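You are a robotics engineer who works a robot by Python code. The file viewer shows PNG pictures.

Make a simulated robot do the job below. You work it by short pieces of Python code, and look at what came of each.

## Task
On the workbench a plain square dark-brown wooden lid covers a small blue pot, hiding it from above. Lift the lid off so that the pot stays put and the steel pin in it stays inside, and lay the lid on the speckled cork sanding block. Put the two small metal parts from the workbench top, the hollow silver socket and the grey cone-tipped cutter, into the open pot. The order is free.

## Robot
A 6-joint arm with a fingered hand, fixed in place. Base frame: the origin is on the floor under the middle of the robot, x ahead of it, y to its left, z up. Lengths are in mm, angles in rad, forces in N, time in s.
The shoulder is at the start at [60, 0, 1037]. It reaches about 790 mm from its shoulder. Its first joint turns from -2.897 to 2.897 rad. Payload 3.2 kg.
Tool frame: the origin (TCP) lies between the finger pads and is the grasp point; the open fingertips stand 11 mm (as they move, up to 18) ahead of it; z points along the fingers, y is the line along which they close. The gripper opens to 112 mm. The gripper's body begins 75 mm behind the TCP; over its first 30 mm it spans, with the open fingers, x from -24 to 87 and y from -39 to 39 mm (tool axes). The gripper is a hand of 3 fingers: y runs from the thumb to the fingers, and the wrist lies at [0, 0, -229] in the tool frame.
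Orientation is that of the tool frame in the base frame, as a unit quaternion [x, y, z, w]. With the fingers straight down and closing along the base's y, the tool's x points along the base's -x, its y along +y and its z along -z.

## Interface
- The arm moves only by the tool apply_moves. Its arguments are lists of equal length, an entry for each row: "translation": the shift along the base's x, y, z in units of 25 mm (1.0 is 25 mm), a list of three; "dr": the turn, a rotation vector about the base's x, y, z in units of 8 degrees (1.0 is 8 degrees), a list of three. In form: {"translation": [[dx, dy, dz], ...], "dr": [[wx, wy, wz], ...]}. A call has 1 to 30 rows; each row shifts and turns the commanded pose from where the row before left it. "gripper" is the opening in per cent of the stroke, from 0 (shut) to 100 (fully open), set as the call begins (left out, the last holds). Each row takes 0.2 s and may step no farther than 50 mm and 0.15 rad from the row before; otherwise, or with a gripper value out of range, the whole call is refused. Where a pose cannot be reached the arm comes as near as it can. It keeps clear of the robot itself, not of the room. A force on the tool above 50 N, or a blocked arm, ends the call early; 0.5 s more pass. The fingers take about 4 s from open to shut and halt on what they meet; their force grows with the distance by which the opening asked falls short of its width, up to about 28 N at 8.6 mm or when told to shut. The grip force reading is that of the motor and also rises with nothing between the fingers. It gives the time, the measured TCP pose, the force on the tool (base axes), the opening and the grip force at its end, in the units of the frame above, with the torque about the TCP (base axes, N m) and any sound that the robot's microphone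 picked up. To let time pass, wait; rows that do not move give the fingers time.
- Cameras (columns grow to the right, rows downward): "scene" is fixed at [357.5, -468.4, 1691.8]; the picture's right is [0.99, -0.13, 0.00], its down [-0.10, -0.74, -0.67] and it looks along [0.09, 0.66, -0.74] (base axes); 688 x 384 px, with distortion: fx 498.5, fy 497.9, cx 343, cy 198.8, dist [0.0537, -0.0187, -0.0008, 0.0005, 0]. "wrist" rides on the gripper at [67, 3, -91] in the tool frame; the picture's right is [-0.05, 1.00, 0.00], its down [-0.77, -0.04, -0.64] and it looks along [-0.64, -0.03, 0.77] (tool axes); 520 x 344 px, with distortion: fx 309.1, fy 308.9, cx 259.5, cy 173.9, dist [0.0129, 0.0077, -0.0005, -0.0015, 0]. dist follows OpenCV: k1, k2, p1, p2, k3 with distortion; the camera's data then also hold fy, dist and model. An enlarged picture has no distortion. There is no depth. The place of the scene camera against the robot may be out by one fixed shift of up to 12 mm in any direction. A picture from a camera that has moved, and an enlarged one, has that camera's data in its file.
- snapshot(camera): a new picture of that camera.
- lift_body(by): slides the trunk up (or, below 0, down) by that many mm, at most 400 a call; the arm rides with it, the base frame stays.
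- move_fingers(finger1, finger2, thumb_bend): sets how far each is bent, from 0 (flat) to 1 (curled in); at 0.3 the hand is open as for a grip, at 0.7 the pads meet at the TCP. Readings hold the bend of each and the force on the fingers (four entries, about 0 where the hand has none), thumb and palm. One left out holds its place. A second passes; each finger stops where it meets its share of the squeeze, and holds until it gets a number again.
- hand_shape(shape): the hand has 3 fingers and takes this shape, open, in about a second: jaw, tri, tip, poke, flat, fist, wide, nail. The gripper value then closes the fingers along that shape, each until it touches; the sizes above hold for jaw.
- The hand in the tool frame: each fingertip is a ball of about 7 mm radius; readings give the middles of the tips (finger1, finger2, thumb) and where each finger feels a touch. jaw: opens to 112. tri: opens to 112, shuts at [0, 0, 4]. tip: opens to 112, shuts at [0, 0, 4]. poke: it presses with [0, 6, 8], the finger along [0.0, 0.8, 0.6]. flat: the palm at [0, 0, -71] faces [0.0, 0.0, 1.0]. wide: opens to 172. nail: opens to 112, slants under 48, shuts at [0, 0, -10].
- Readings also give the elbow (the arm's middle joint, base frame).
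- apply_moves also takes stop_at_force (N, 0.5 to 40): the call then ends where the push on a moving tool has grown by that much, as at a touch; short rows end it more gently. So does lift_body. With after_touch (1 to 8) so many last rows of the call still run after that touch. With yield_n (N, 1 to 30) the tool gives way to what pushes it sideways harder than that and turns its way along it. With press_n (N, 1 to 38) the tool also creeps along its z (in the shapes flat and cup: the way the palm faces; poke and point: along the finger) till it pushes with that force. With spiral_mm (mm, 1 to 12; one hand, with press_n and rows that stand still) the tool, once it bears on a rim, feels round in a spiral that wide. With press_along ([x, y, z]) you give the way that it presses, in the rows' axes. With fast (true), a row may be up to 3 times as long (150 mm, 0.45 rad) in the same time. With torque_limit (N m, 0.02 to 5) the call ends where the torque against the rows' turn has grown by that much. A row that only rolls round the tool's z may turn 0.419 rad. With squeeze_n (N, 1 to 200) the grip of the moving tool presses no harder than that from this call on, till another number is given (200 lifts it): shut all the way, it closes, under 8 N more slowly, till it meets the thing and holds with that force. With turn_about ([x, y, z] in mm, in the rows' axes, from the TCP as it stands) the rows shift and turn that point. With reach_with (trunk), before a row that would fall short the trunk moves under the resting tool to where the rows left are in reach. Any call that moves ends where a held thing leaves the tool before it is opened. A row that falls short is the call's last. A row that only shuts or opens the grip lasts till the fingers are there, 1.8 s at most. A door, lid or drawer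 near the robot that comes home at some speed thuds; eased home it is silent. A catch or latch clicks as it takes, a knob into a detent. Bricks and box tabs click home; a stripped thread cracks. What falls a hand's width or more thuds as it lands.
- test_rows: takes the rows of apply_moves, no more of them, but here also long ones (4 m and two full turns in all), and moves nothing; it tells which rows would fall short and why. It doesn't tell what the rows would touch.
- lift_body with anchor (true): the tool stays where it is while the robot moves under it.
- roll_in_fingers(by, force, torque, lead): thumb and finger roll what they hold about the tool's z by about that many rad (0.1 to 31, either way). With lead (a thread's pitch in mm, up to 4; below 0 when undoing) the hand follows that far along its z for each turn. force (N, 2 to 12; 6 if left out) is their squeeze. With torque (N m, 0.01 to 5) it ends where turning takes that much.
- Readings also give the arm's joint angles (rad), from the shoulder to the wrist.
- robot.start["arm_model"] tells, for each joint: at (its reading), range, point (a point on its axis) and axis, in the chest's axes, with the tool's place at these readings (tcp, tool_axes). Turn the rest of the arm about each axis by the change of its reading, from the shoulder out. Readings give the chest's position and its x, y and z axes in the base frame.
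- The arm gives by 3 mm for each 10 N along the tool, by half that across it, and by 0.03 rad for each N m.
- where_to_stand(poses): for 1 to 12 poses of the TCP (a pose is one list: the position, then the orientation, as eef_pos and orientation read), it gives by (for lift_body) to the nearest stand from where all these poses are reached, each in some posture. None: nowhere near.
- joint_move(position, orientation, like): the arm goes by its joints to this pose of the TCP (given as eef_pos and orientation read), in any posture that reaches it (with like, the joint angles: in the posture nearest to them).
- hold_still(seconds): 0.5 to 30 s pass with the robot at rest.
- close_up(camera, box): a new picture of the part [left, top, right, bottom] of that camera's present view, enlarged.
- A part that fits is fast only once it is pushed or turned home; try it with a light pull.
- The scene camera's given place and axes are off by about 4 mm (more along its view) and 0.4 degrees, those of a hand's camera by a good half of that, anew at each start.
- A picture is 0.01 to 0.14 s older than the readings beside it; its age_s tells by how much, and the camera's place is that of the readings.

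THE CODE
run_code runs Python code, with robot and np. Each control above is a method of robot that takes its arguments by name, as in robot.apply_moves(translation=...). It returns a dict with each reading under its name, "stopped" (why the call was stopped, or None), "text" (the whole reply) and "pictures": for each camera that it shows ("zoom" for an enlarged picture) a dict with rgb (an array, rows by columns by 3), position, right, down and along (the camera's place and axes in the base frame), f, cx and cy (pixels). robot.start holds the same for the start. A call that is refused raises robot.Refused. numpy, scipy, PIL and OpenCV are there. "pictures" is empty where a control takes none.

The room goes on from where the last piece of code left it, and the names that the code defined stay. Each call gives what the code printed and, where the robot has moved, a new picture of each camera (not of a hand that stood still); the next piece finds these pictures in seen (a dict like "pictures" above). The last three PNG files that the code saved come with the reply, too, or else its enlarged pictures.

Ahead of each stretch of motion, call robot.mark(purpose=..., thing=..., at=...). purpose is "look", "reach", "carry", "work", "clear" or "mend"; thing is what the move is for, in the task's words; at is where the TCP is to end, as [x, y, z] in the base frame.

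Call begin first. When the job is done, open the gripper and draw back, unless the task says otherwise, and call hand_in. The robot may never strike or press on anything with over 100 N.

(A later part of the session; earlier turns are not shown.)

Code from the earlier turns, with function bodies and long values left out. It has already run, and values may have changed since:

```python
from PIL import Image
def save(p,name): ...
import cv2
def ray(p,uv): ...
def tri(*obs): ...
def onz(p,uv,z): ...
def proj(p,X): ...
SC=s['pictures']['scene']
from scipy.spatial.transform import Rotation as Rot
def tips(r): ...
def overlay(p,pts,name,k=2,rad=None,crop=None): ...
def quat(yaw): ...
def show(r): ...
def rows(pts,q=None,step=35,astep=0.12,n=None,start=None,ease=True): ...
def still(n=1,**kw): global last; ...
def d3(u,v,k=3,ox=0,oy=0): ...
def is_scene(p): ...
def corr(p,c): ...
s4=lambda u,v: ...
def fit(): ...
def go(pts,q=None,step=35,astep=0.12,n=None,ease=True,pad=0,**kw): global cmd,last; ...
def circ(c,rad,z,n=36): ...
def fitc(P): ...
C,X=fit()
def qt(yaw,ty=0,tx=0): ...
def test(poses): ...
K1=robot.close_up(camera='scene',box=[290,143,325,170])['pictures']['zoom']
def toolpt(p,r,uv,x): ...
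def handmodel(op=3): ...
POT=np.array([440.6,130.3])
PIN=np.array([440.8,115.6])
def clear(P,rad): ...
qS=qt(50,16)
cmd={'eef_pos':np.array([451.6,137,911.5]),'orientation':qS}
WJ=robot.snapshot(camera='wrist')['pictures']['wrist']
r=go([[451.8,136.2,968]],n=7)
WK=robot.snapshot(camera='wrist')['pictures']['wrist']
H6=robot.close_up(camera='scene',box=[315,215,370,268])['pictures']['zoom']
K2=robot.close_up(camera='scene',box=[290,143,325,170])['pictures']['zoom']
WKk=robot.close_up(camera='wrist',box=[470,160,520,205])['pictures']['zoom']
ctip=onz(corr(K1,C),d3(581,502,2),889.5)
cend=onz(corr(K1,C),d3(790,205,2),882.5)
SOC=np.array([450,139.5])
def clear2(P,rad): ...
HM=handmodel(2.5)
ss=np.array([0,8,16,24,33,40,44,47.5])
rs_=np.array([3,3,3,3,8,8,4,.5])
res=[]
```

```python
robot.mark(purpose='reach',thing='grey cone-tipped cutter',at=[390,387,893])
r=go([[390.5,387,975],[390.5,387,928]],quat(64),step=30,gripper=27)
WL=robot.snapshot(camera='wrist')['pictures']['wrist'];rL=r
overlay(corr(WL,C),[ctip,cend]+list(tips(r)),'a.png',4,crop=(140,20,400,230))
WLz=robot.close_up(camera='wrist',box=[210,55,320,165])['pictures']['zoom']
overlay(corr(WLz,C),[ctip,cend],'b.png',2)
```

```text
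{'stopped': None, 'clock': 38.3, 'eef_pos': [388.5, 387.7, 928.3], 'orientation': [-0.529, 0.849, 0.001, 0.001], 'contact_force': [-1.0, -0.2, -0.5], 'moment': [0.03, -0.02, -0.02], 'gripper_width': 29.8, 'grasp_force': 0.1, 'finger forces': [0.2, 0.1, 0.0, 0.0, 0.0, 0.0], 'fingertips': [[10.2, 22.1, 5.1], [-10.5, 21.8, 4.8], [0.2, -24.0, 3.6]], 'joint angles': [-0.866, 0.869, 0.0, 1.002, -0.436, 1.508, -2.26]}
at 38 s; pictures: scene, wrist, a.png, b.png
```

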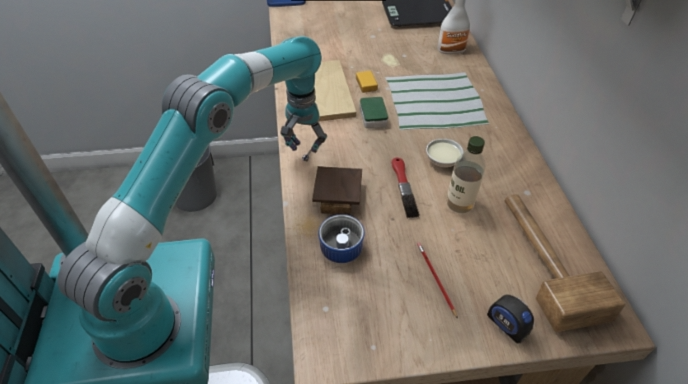

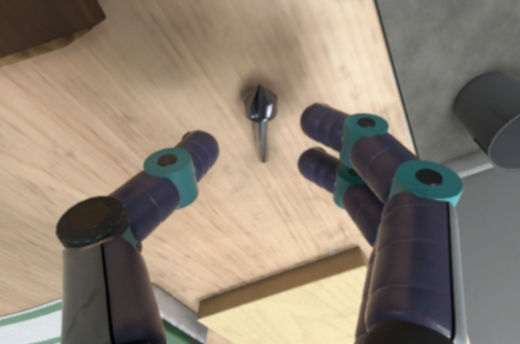

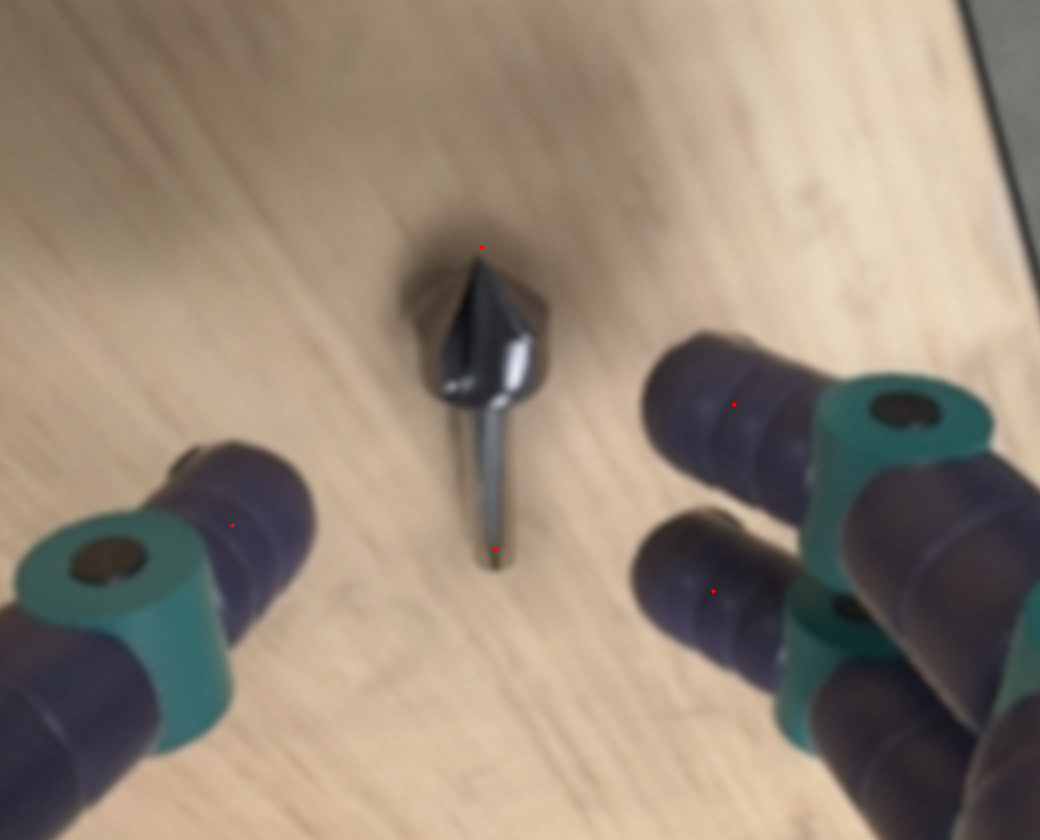

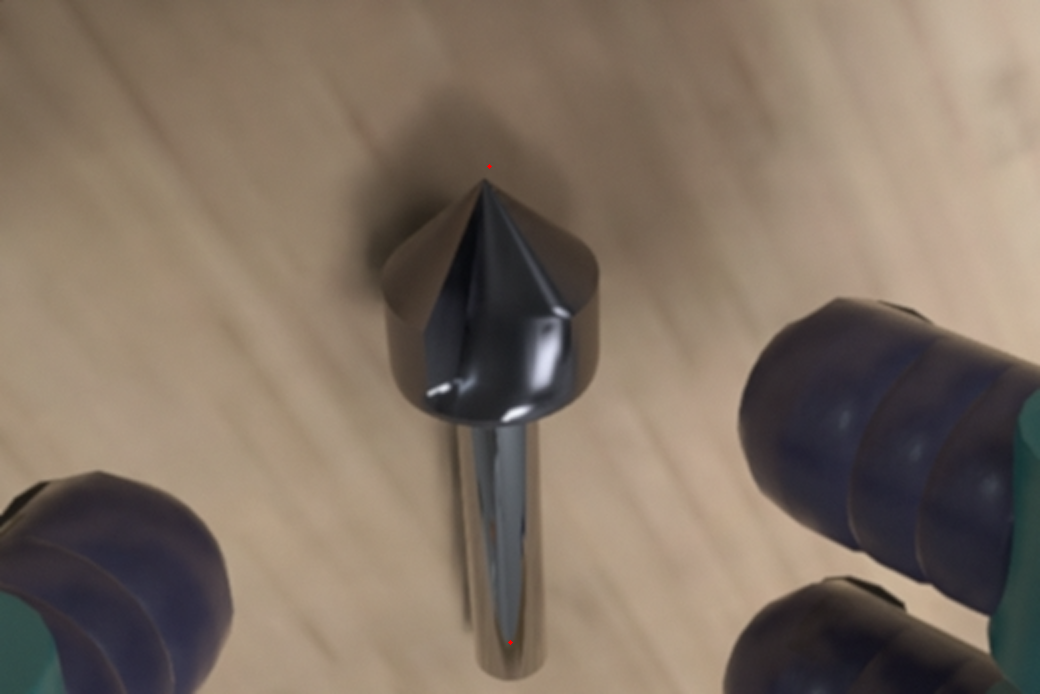

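```python
Wz=corr(WLz,C)
h1=onz(Wz,d3(491,278,2),888.4);h2=onz(Wz,d3(494,348,2),887.3);tp=onz(Wz,d3(485,179,2),889.6)
print(tp,h1,h2)
RL=Rot.from_quat(rL['orientation'])
g=h1*.4+h2*.6
print('tool',RL.inv().apply(g-rL['eef_pos']))
tg=g-RL.apply([0,1,0]);print(tg)
dxy=tg[:2]-np.array(rL['eef_pos'][:2]);tc=cmd['eef_pos'][:2]+dxy*.7;print(dxy,tc)
robot.mark(purpose='reach',thing='grey cone-tipped cutter',at=[tc[0],tc[1],893])
r=go([[tc[0],tc[1],901]],n=4)
r=go([[tc[0],tc[1],892]],n=4,ease=False,stop_at_force=2.5)
WM=robot.snapshot(camera='wrist')['pictures']['wrist'];rM=r
WMz=robot.close_up(camera='wrist',box=[180,85,350,215])['pictures']['zoom']
overlay(corr(WMz,C),[tp,h1,h2]+list(tips(r)),'a.png',2)
H7=robot.close_up(camera='scene',box=[280,130,335,175])['pictures']['zoom']
overlay(corr(H7,C),list(tips(r)),'b.png',2)
```

```text
[384.2 378.2 889.6] [387.7 385.4 888.4] [390.4 391.  887.3]
tool [-1.2 -0.3 40.6]
[390.2 388.3 887.7]
[1.7 0.6] [391.7 387.4]
{'stopped': None, 'clock': 39.5, 'eef_pos': [389.0, 388.7, 901.6], 'orientation': [-0.529, 0.849, 0.001, 0.001], 'contact_force': [-0.2, 0.6, 0.3], 'moment': [0.01, 0.0, -0.01], 'gripper_width': 29.8, 'grasp_force': 0.1, 'finger forces': [0.0, 0.0, 0.1, 0.1, 0.0, 0.0], 'fingertips': [[10.2, 22.1, 5.1], [-10.5, 21.8, 4.8], [0.2, -24.0, 3.6]], 'joint angles': [-0.866, 0.897, 0.0, 1.051, -0.398, 1.407, -2.224]}
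{'stopped': None, 'clock': 40.6, 'eef_pos': [389.0, 387.2, 892.7], 'orientation': [-0.53, 0.848, 0.002, 0.002], 'contact_force': [-0.3, -0.1, 0.7], 'moment': [-0.01, -0.03, 0.01], 'gripper_width': 29.8, 'grasp_force': 0.1, 'finger forces': [0.4, 0.1, 0.0, 0.0, 0.0, 0.1], 'fingertips': [[10.2, 22.1, 5.1], [-10.5, 21.8, 4.8], [0.2, -24.0, 3.6]], 'joint angles': [-0.864, 0.908, 0.0, 1.065, -0.387, 1.377, -2.215]}
at 41 s; pictures: scene, wrist, a.png, b.png
```

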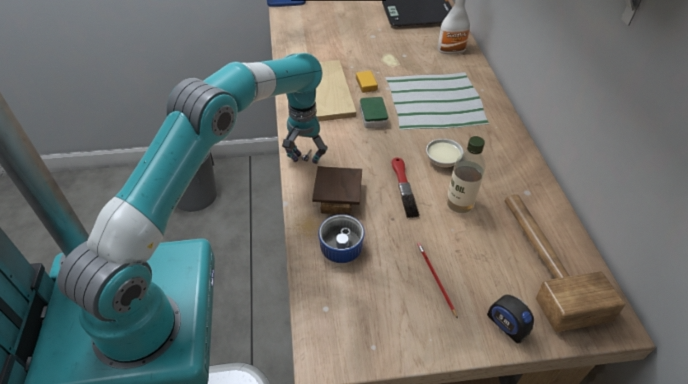

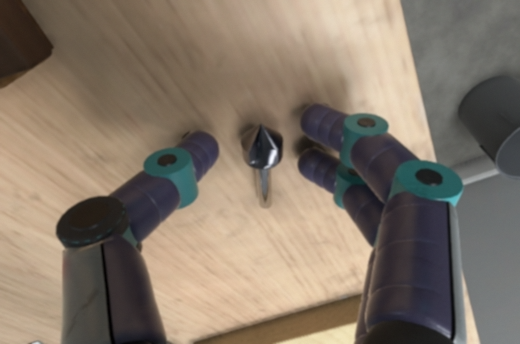

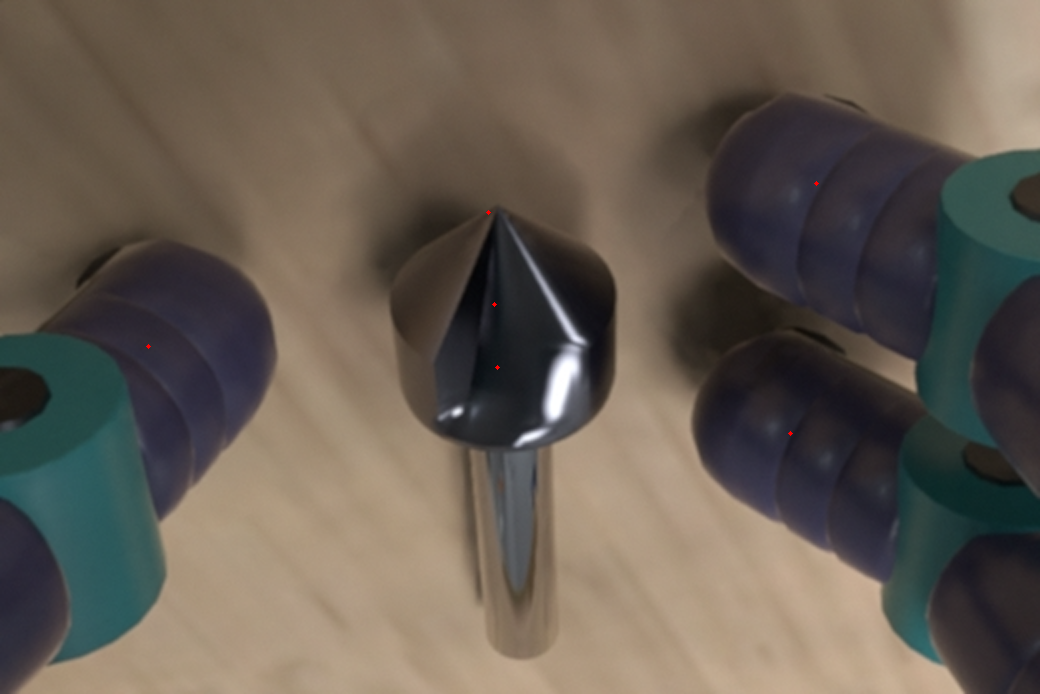

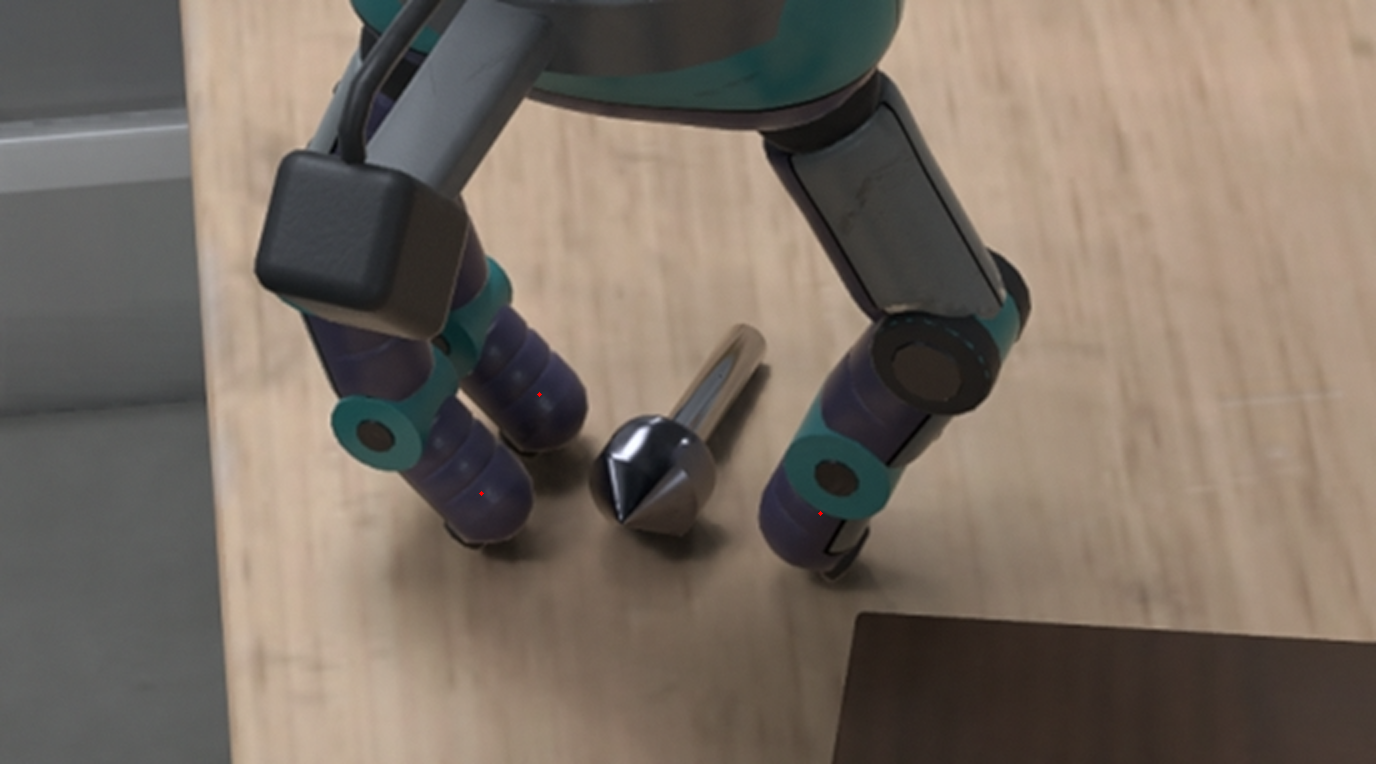

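```python
r=go([cmd['eef_pos']],n=1,gripper=0,squeeze_n=6)
print(r['text'])
WNz=robot.close_up(camera='wrist',box=[180,85,350,215])['pictures']['zoom']
overlay(corr(WNz,C),list(tips(r)),'a.png',2)
H7=robot.close_up(camera='scene',box=[280,130,335,175])['pictures']['zoom']
overlay(corr(H7,C),list(tips(r)),'b.png',2)
```

```text
{'stopped': None, 'clock': 42.3, 'eef_pos': [389.1, 387.0, 892.8], 'orientation': [-0.529, 0.848, 0.003, 0.001], 'contact_force': [0.0, -0.4, -0.3], 'moment': [0.01, -0.02, 0.0], 'gripper_width': 6.1, 'grasp_force': 6.0, 'finger forces': [3.0, 3.5, 0.1, 0.0, 6.8, 0.0], 'fingertips': [[10.6, 9.4, 4.7], [-9.5, 9.2, 4.8], [0.3, -11.8, 4.3]], 'joint angles': [-0.864, 0.908, 0.0, 1.066, -0.387, 1.377, -2.213]}
clock: 42.3
eef_pos: [389.1, 387.0, 892.8]
orientation: [-0.529, 0.848, 0.003, 0.001]
contact_force: [0.0, -0.4, -0.3]
mean force: [0.08, -0.07, 0.81]
moment: [0.01, -0.02, 0.0]
gripper_width: 6.1
grasp_force: 6.0
shape: jaw
bend: [0.68, 0.68, 0.67]
finger forces: [3.0, 3.5, 0.1, 0.0, 6.8, 0.0]
fingertips: [[10.6, 9.4, 4.7], [-9.5, 9.2, 4.8], [0.3, -11.8, 4.3]]
touch: [[6.0, 5.8, 5.0], [-7.5, 6.5, 4.6], [-0.5, -7.6, 4.8]]
joint angles: [-0.864, 0.908, 0.0, 1.066, -0.387, 1.377, -2.213]
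elbow: [227.1, 193.1, 1190.8]
joints allow a turn about the tool's z of: [5.236, -0.698]
trunk travel left (down, up): [-520.0, 70.0]
chest position: [0.2, -0.4, 1036.6]
chest axes: [[1.0, -0.0001, 0.0], [0.0001, 1.0, -0.0001], [0.0, 0.0001, 1.0]]
at 42 s; pictures: scene, wrist, a.png, b.png
```

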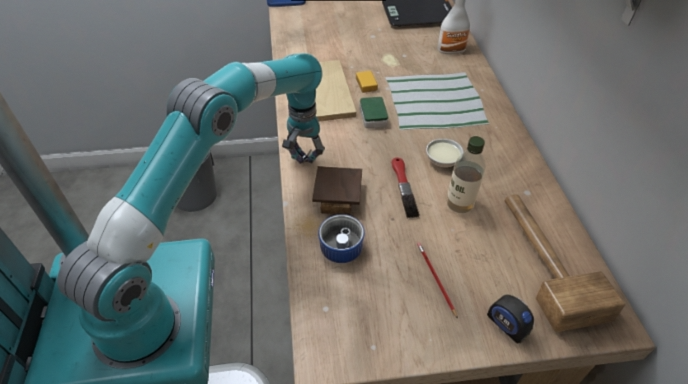

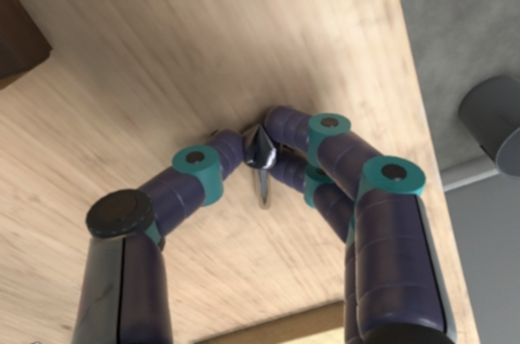

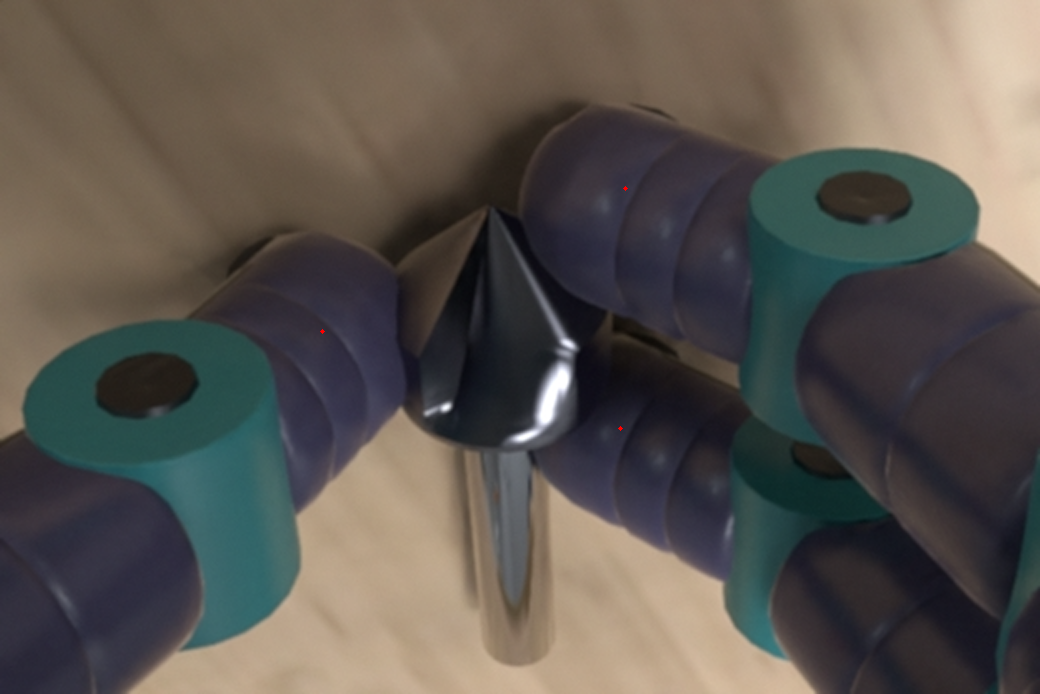

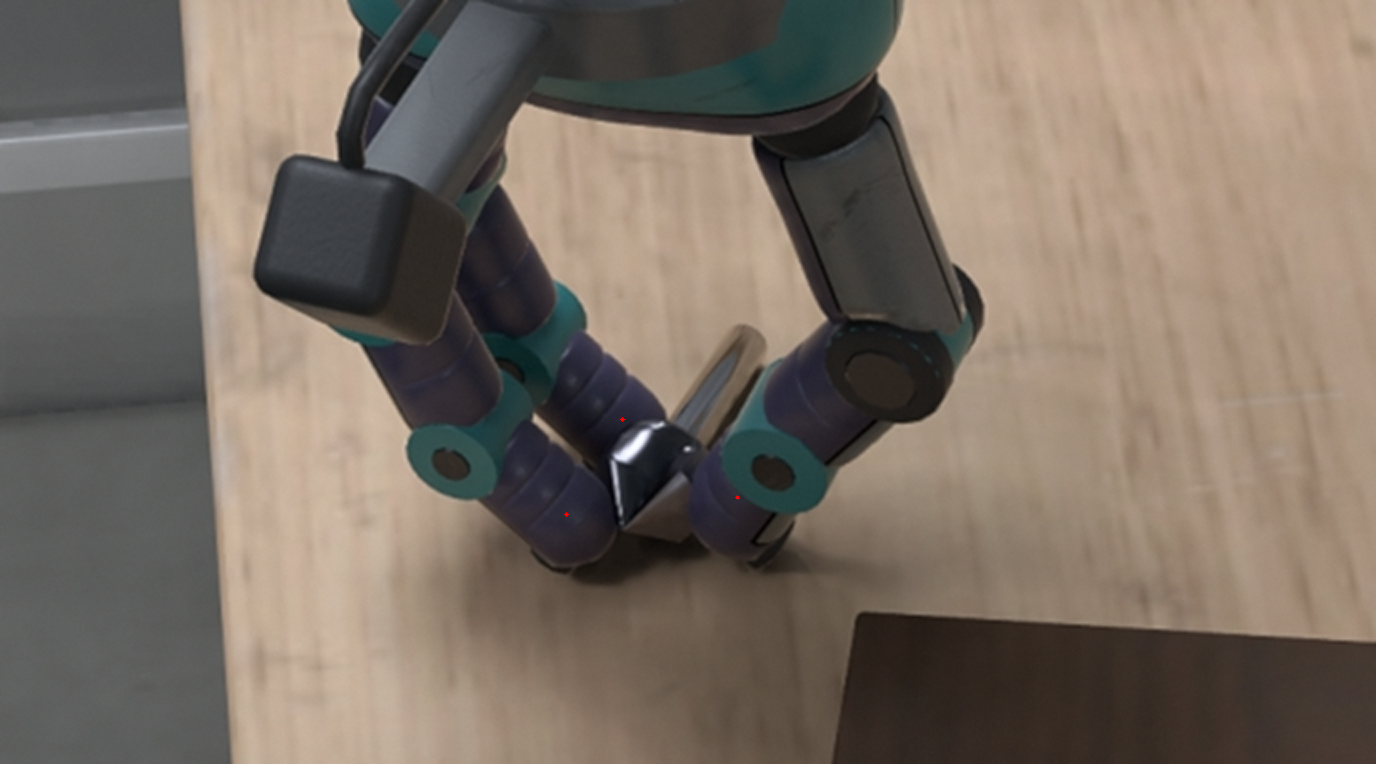

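```python
HM=handmodel(0);HM[:24,1]+=1.5;HM[24:,1]-=4.5
res=[]
for yaw in range(35,61,5):
    for ty in (-15,-20):
        R=Rot.from_quat(qt(yaw,ty));P=R.apply(HM[:,:3]-[.5,1,4.8])
        Kp=R.apply(np.c_[(ss-36.5),0*ss,-(ss-36.5)*.15])
        for hx in range(418,432):
          for hy in range(128,146):
            k2=Kp[:,:2]+[hx,hy]
            m=min((37.5-np.linalg.norm(k2-POT,axis=1)-rs_).min(),(np.linalg.norm(k2-PIN,axis=1)-12-rs_).min(),(np.linalg.norm(k2-SOC,axis=1)-9-rs_).min())
            if m<4.5: continue
            for z in np.arange(938,900,-.5):
                if clear2(P+[hx,hy,z],HM[:,3])<2: break
            res.append((float(z+.5),-round(float(m),1),yaw,ty,hx,hy))
res.sort(key=lambda a:a[0]+a[1]);print(res[:8])
z,_,yaw,ty,hx,hy=res[0]
qK=qt(yaw,ty);tK=np.array([hx,hy,z])-Rot.from_quat(qK).apply([.5,1,4.8]);print(tK)
tKc=tK+[1.7,0,0]
robot.mark(purpose='carry',thing='grey cone-tipped cutter',at=tK.tolist())
p1=cmd['eef_pos']+[0,0,24]
b=rows([[396,375,972],[tKc[0],tKc[1],978],[tKc[0],tKc[1],962]],qK,step=26,start={'eef_pos':p1,'orientation':cmd['orientation']})
r=last=robot.apply_moves(translation=[[0,0,.24],[0,0,.32],[0,0,.4]]+b['translation'],dr=[[0,0,0]]*3+b['dr']);show(r)
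cmd={'eef_pos':np.array([tKc[0],tKc[1],962]),'orientation':qK}
WO=robot.snapshot(camera='wrist')['pictures']['wrist'];rO=r
overlay(corr(WO,C),circ(POT,42.3,926)+circ(PIN,12,923.7,18),'a.png',2)
H5=robot.close_up(camera='scene',box=[305,200,385,268])['pictures']['zoom']
overlay(corr(H5,C),list(tips(r))+circ(POT,42.3,926),'b.png',2)
```

```text
[(932.5, -6.2, 50, -15, 420, 132), (932.5, -6.2, 50, -20, 420, 132), (932.5, -6.1, 50, -20, 421, 133), (932.5, -6.0, 55, -15, 420, 131), (932.5, -5.9, 50, -15, 420, 133), (932.5, -5.9, 50, -20, 422, 134), (932.5, -5.9, 55, -15, 419, 130), (932.5, -5.8, 50, -15, 419, 132)]
[421.9 132.7 937. ]
{'stopped': None, 'clock': 46.2, 'eef_pos': [423.3, 132.7, 961.5], 'orientation': [-0.42, 0.898, -0.054, -0.117], 'contact_force': [-0.7, 0.0, -1.1], 'moment': [-0.03, -0.01, 0.0], 'gripper_width': 4.7, 'grasp_force': 5.9, 'finger forces': [3.3, 3.0, 0.1, 0.0, 6.2, 0.0], 'fingertips': [[10.6, 9.4, 4.7], [-9.5, 9.2, 4.8], [0.3, -11.8, 4.3]], 'joint angles': [-0.419, 0.574, 0.0, 1.454, -0.595, 1.613, -2.468]}
at 46 s; pictures: scene, wrist, a.png, b.png
```

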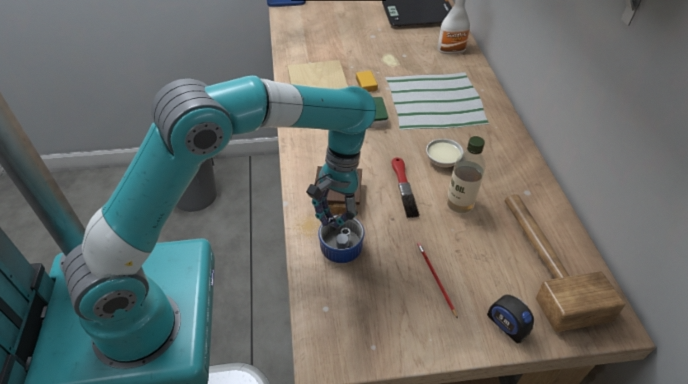

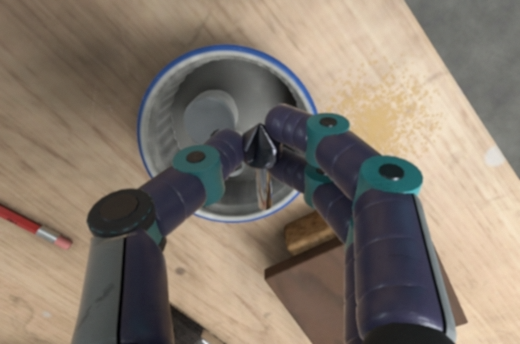

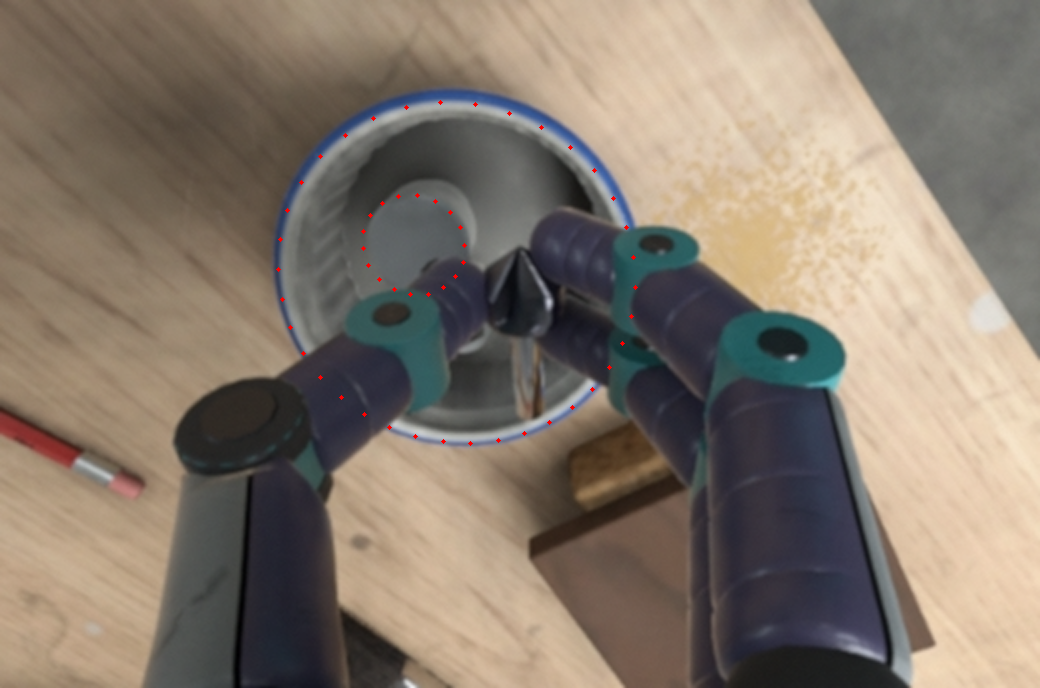

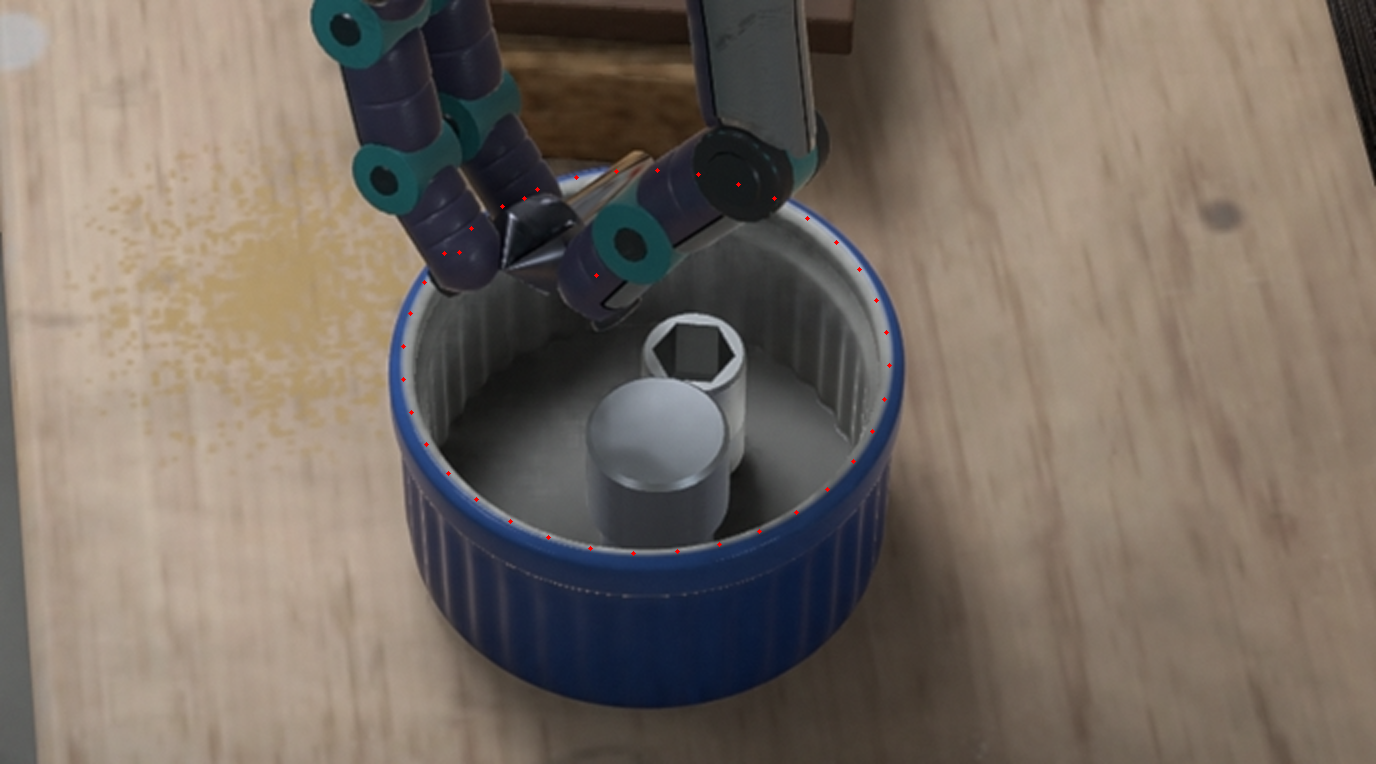

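```python
r=go([[423,132.7,937.3]],n=6,stop_at_force=2.5)
WO=robot.snapshot(camera='wrist')['pictures']['wrist'];rO=r
overlay(corr(WO,C),circ(POT,42.3,926)+circ(PIN,12,923.7,18),'a.png',2)
H5=robot.close_up(camera='scene',box=[305,200,385,268])['pictures']['zoom']
overlay(corr(H5,C),list(tips(r))+circ(POT,42.3,926),'b.png',2)
```

```text
{'stopped': "stopped in row 6: the force on the tool changed by as much as was asked; the commanded pose now lies on the row's line, as far along as the tool got", 'clock': 48.2, 'eef_pos': [421.6, 133.7, 938.5], 'orientation': [-0.42, 0.898, -0.055, -0.117], 'contact_force': [0.5, 0.5, 1.0], 'moment': [0.01, 0.01, 0.01], 'gripper_width': 4.6, 'grasp_force': 6.6, 'finger forces': [3.6, 3.0, 0.1, 0.0, 7.9, 0.0], 'fingertips': [[10.6, 9.4, 4.7], [-9.5, 9.2, 4.8], [0.3, -11.8, 4.3]], 'joint angles': [-0.422, 0.6, 0.0, 1.501, -0.56, 1.517, -2.417]}
clock: 48.2
eef_pos: [421.6, 133.7, 938.5]
orientation: [-0.42, 0.898, -0.055, -0.117]
contact_force: [0.5, 0.5, 1.0]
moment: [0.01, 0.01, 0.01]
gripper_width: 4.6
grasp_force: 6.6
shape: jaw
bend: [0.68, 0.68, 0.68]
finger forces: [3.6, 3.0, 0.1, 0.0, 7.9, 0.0]
fingertips: [[10.6, 9.4, 4.7], [-9.5, 9.2, 4.8], [0.3, -11.8, 4.3]]
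touch: [[5.9, 5.2, 5.0], [-7.9, 5.6, 5.3], [-1.5, -8.1, 4.8]]
joint angles: [-0.422, 0.6, 0.0, 1.501, -0.56, 1.517, -2.417]
elbow: [236.9, 80.2, 1262.1]
joints allow a turn about the tool's z of: [5.411, -0.524]
trunk travel left (down, up): [-520.0, 70.0]
chest position: [0.1, -0.4, 1036.6]
chest axes: [[1.0, 0.0, 0.0001], [0.0, 1.0, -0.0001], [-0.0001, 0.0001, 1.0]]
stopped in row 6: the force on the tool changed by as much as was asked; the commanded pose now lies on the row's line, as far along as the tool got
at 48 s; pictures: scene, wrist, a.png, b.png
```

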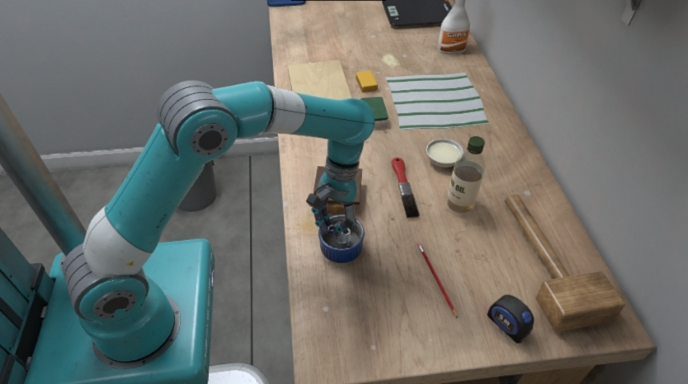

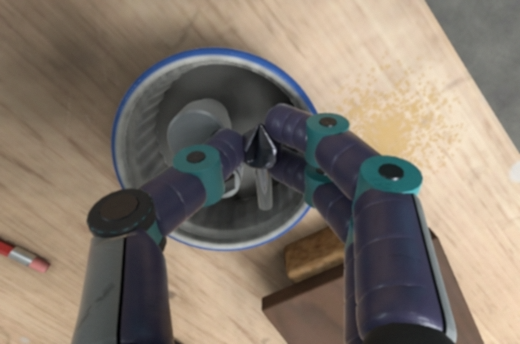

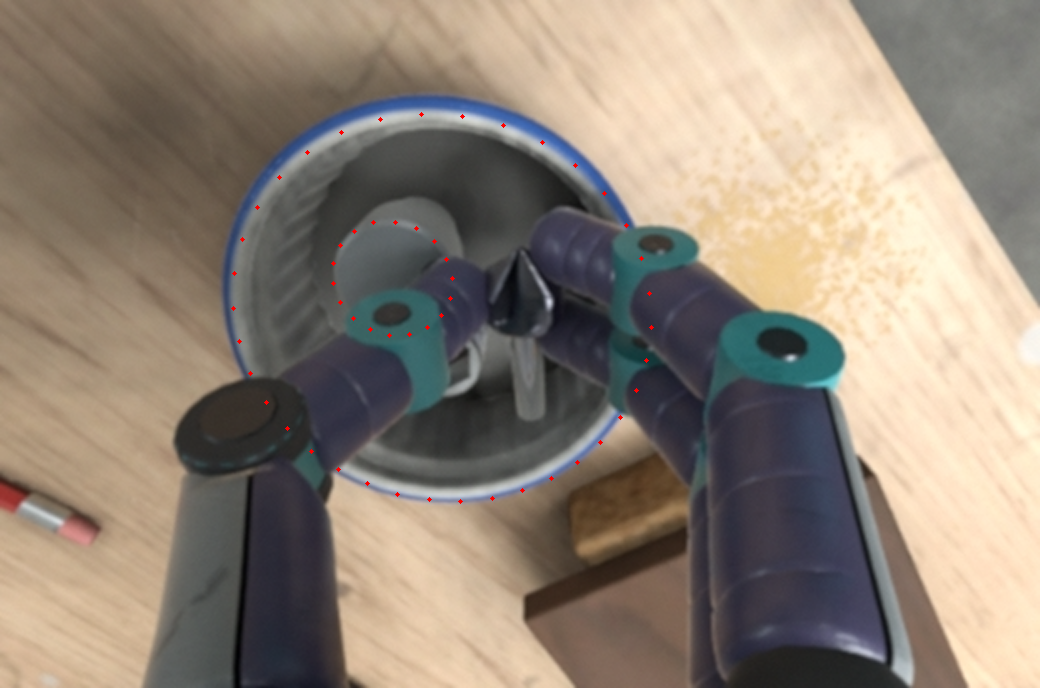

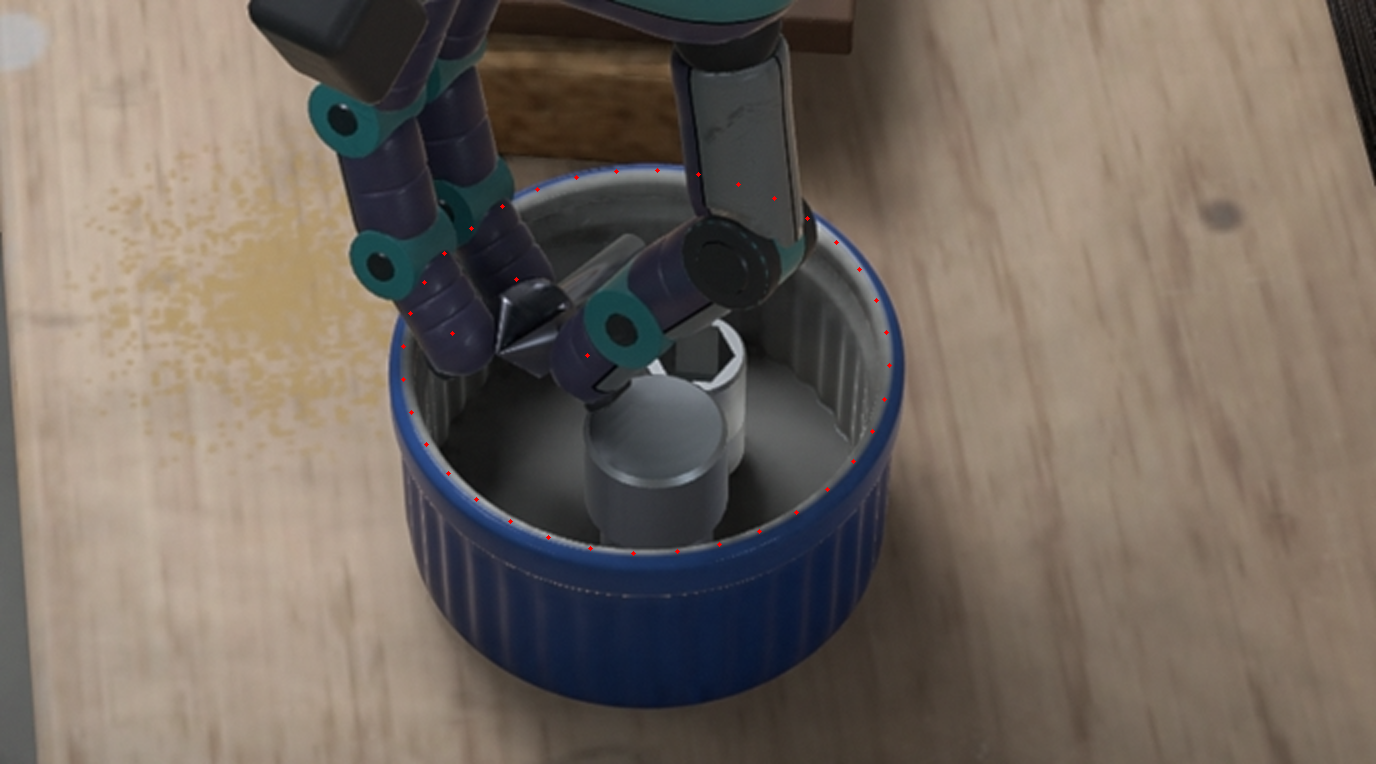

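```python
cmd={'eef_pos':np.array([423,132.7,938.3]),'orientation':qK}
robot.mark(purpose='clear',thing='grey cone-tipped cutter',at=[423,132.7,940.8])
r=go([[423,132.7,940.8]],n=1)
r=go([cmd['eef_pos']],n=1,pad=2,gripper=17)
print(r['text'])
WO=robot.snapshot(camera='wrist')['pictures']['wrist']
overlay(WO,[],'a.png',3,crop=(90,30,400,270))
H5=robot.close_up(camera='scene',box=[305,200,385,268])['pictures']['zoom']
overlay(H5,[],'b.png',2)
```

```text
{'stopped': None, 'clock': 48.7, 'eef_pos': [421.8, 133.4, 940.2], 'orientation': [-0.42, 0.898, -0.054, -0.116], 'contact_force': [0.3, 0.5, -0.4], 'moment': [0.05, -0.01, 0.0], 'gripper_width': 4.5, 'grasp_force': 6.4, 'finger forces': [3.8, 2.9, 0.1, 0.0, 6.8, 0.0], 'fingertips': [[10.6, 9.4, 4.7], [-9.5, 9.2, 4.8], [0.3, -11.8, 4.3]], 'joint angles': [-0.422, 0.597, 0.0, 1.497, -0.564, 1.527, -2.424]}
{'stopped': None, 'clock': 50.3, 'eef_pos': [421.8, 133.4, 940.2], 'orientation': [-0.42, 0.898, -0.055, -0.117], 'contact_force': [0.1, 0.3, 0.6], 'moment': [-0.02, 0.03, -0.01], 'gripper_width': 20.4, 'grasp_force': 0.0, 'finger forces': [0.0, 0.0, 0.1, 0.0, 0.0, 0.1], 'fingertips': [[9.8, 17.7, 3.9], [-9.5, 17.4, 3.6], [-0.2, -17.3, 3.2]], 'joint angles': [-0.422, 0.597, 0.0, 1.496, -0.564, 1.529, -2.424]}
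clock: 50.3
eef_pos: [421.8, 133.4, 940.2]
orientation: [-0.42, 0.898, -0.055, -0.117]
contact_force: [0.1, 0.3, 0.6]
mean force: [0.03, 0.21, -0.03]
moment: [-0.02, 0.03, -0.01]
gripper_width: 20.4
grasp_force: 0.0
shape: jaw
bend: [0.63, 0.63, 0.63]
finger forces: [0.0, 0.0, 0.1, 0.0, 0.0, 0.1]
fingertips: [[9.8, 17.7, 3.9], [-9.5, 17.4, 3.6], [-0.2, -17.3, 3.2]]
joint angles: [-0.422, 0.597, 0.0, 1.496, -0.564, 1.529, -2.424]
elbow: [235.8, 78.4, 1262.4]
joints allow a turn about the tool's z of: [5.411, -0.524]
trunk travel left (down, up): [-520.0, 70.0]
chest position: [0.2, -0.4, 1036.6]
chest axes: [[1.0, 0.0, 0.0], [0.0, 1.0, -0.0001], [0.0, 0.0001, 1.0]]
at 50 s; pictures: scene, wrist, a.png, b.png
```

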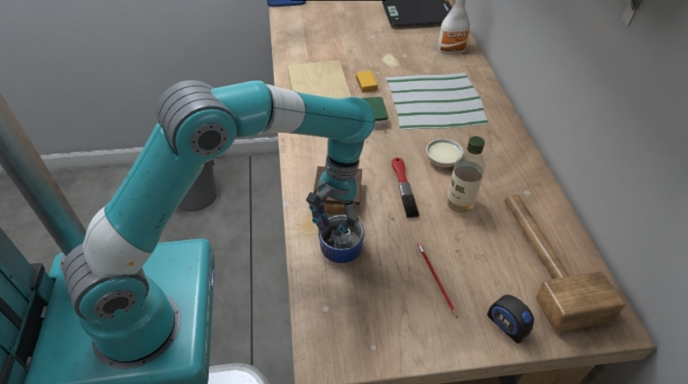

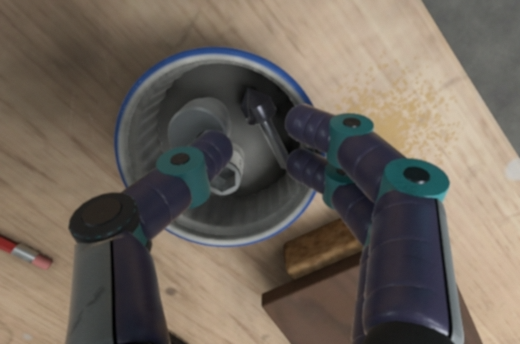

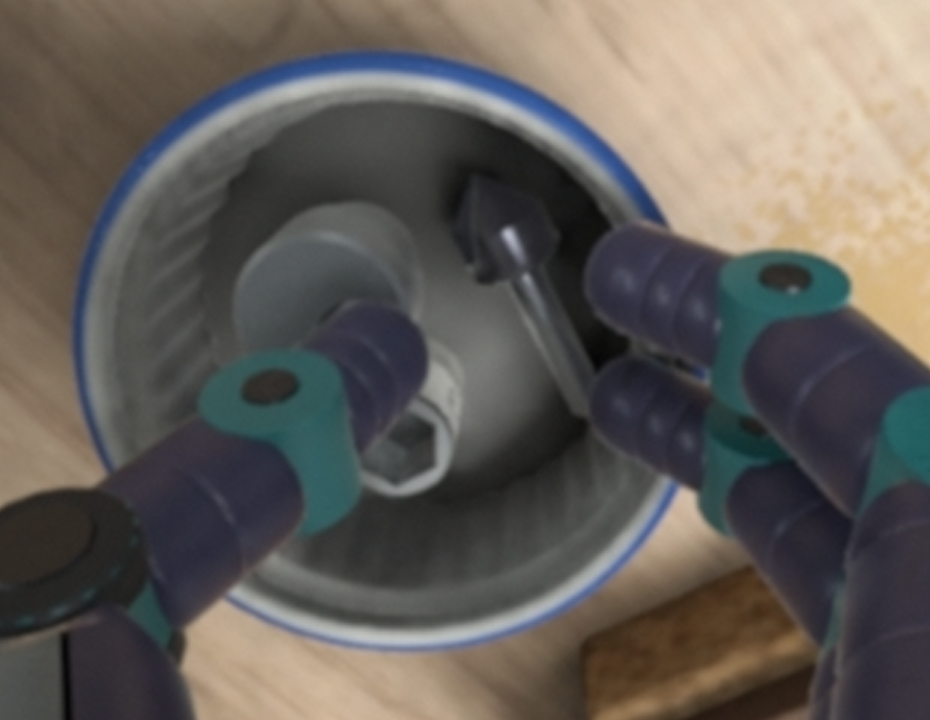

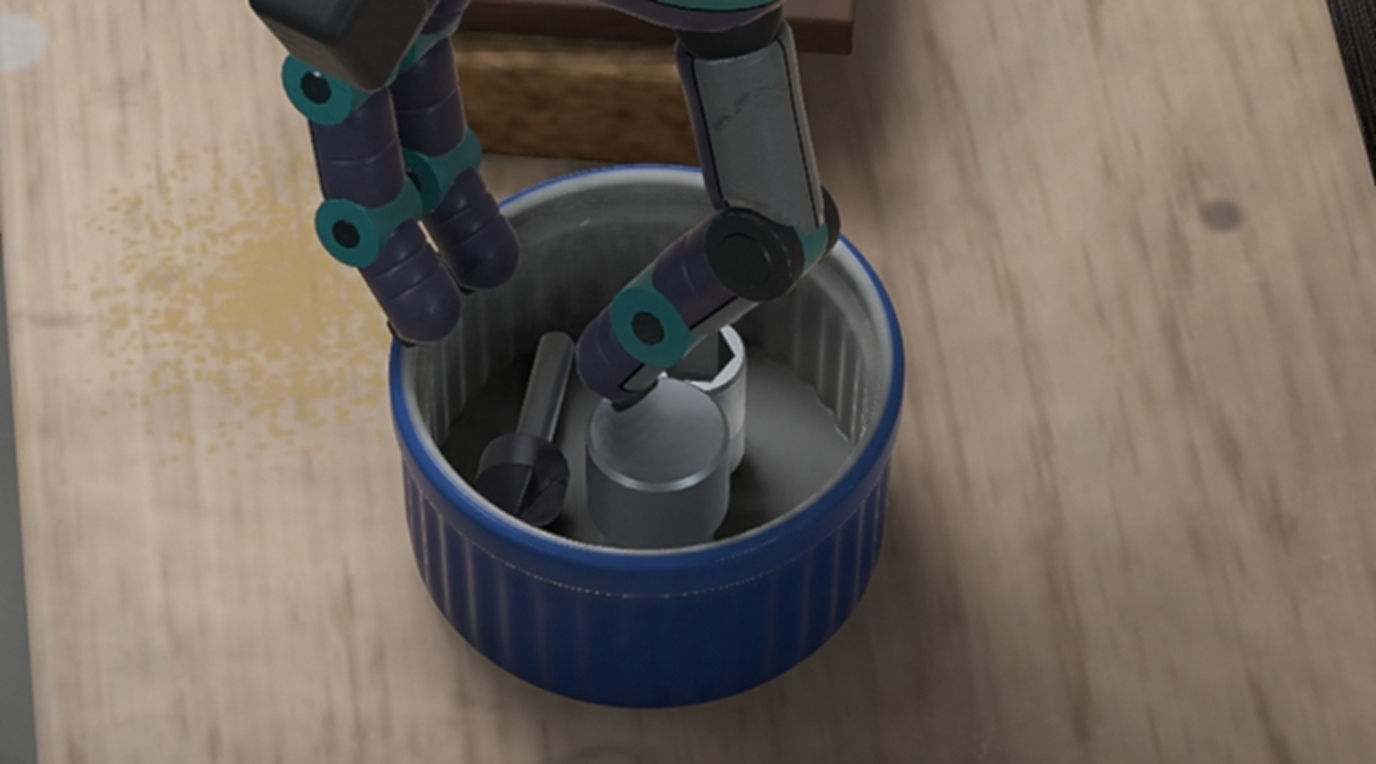

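```python
robot.mark(purpose='clear',thing='small blue pot',at=[340,150,1080])
r=go([[423,132.7,965]],n=2,ease=False)
r=go([[415,134,1030],[340,150,1080]],quat(35),n=13,gripper=100)
SZ=robot.snapshot(camera='scene')['pictures']['scene']
HZ=robot.close_up(camera='scene',box=[295,160,390,268])['pictures']['zoom'];overlay(HZ,[],'a.png',2)
Image.fromarray(np.hstack([SC['rgb'][:,260:],SZ['rgb'][:,260:]])).resize((1712,768),Image.LANCZOS).save('b.png')
```

```text
{'stopped': None, 'clock': 51.1, 'eef_pos': [422.5, 133.6, 965.5], 'orientation': [-0.42, 0.898, -0.054, -0.116], 'contact_force': [-0.7, 0.8, -0.3], 'moment': [-0.02, 0.01, 0.01], 'gripper_width': 20.4, 'grasp_force': 0.0, 'finger forces': [0.0, 0.0, 0.0, 0.0, 0.0, 0.0], 'fingertips': [[9.8, 17.7, 3.9], [-9.5, 17.4, 3.6], [-0.2, -17.3, 3.2]], 'joint angles': [-0.419, 0.567, 0.0, 1.445, -0.602, 1.63, -2.477]}
{'stopped': None, 'clock': 54.1, 'eef_pos': [338.9, 149.7, 1079.3], 'orientation': [-0.3, 0.954, 0.0, 0.002], 'contact_force': [-0.9, 0.8, 0.7], 'moment': [0.01, 0.02, -0.02], 'gripper_width': 112.0, 'grasp_force': 0.0, 'finger forces': [0.0, 0.0, 0.0, 0.0, 0.0, 0.0], 'fingertips': [[10.7, 62.4, 4.2], [-9.9, 62.3, 5.0], [0.0, -64.5, 4.2]], 'joint angles': [-0.492, 0.063, 0.0, 1.719, -0.485, 1.62, -2.171]}
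at 54 s; pictures: scene, wrist, a.png, b.png
```

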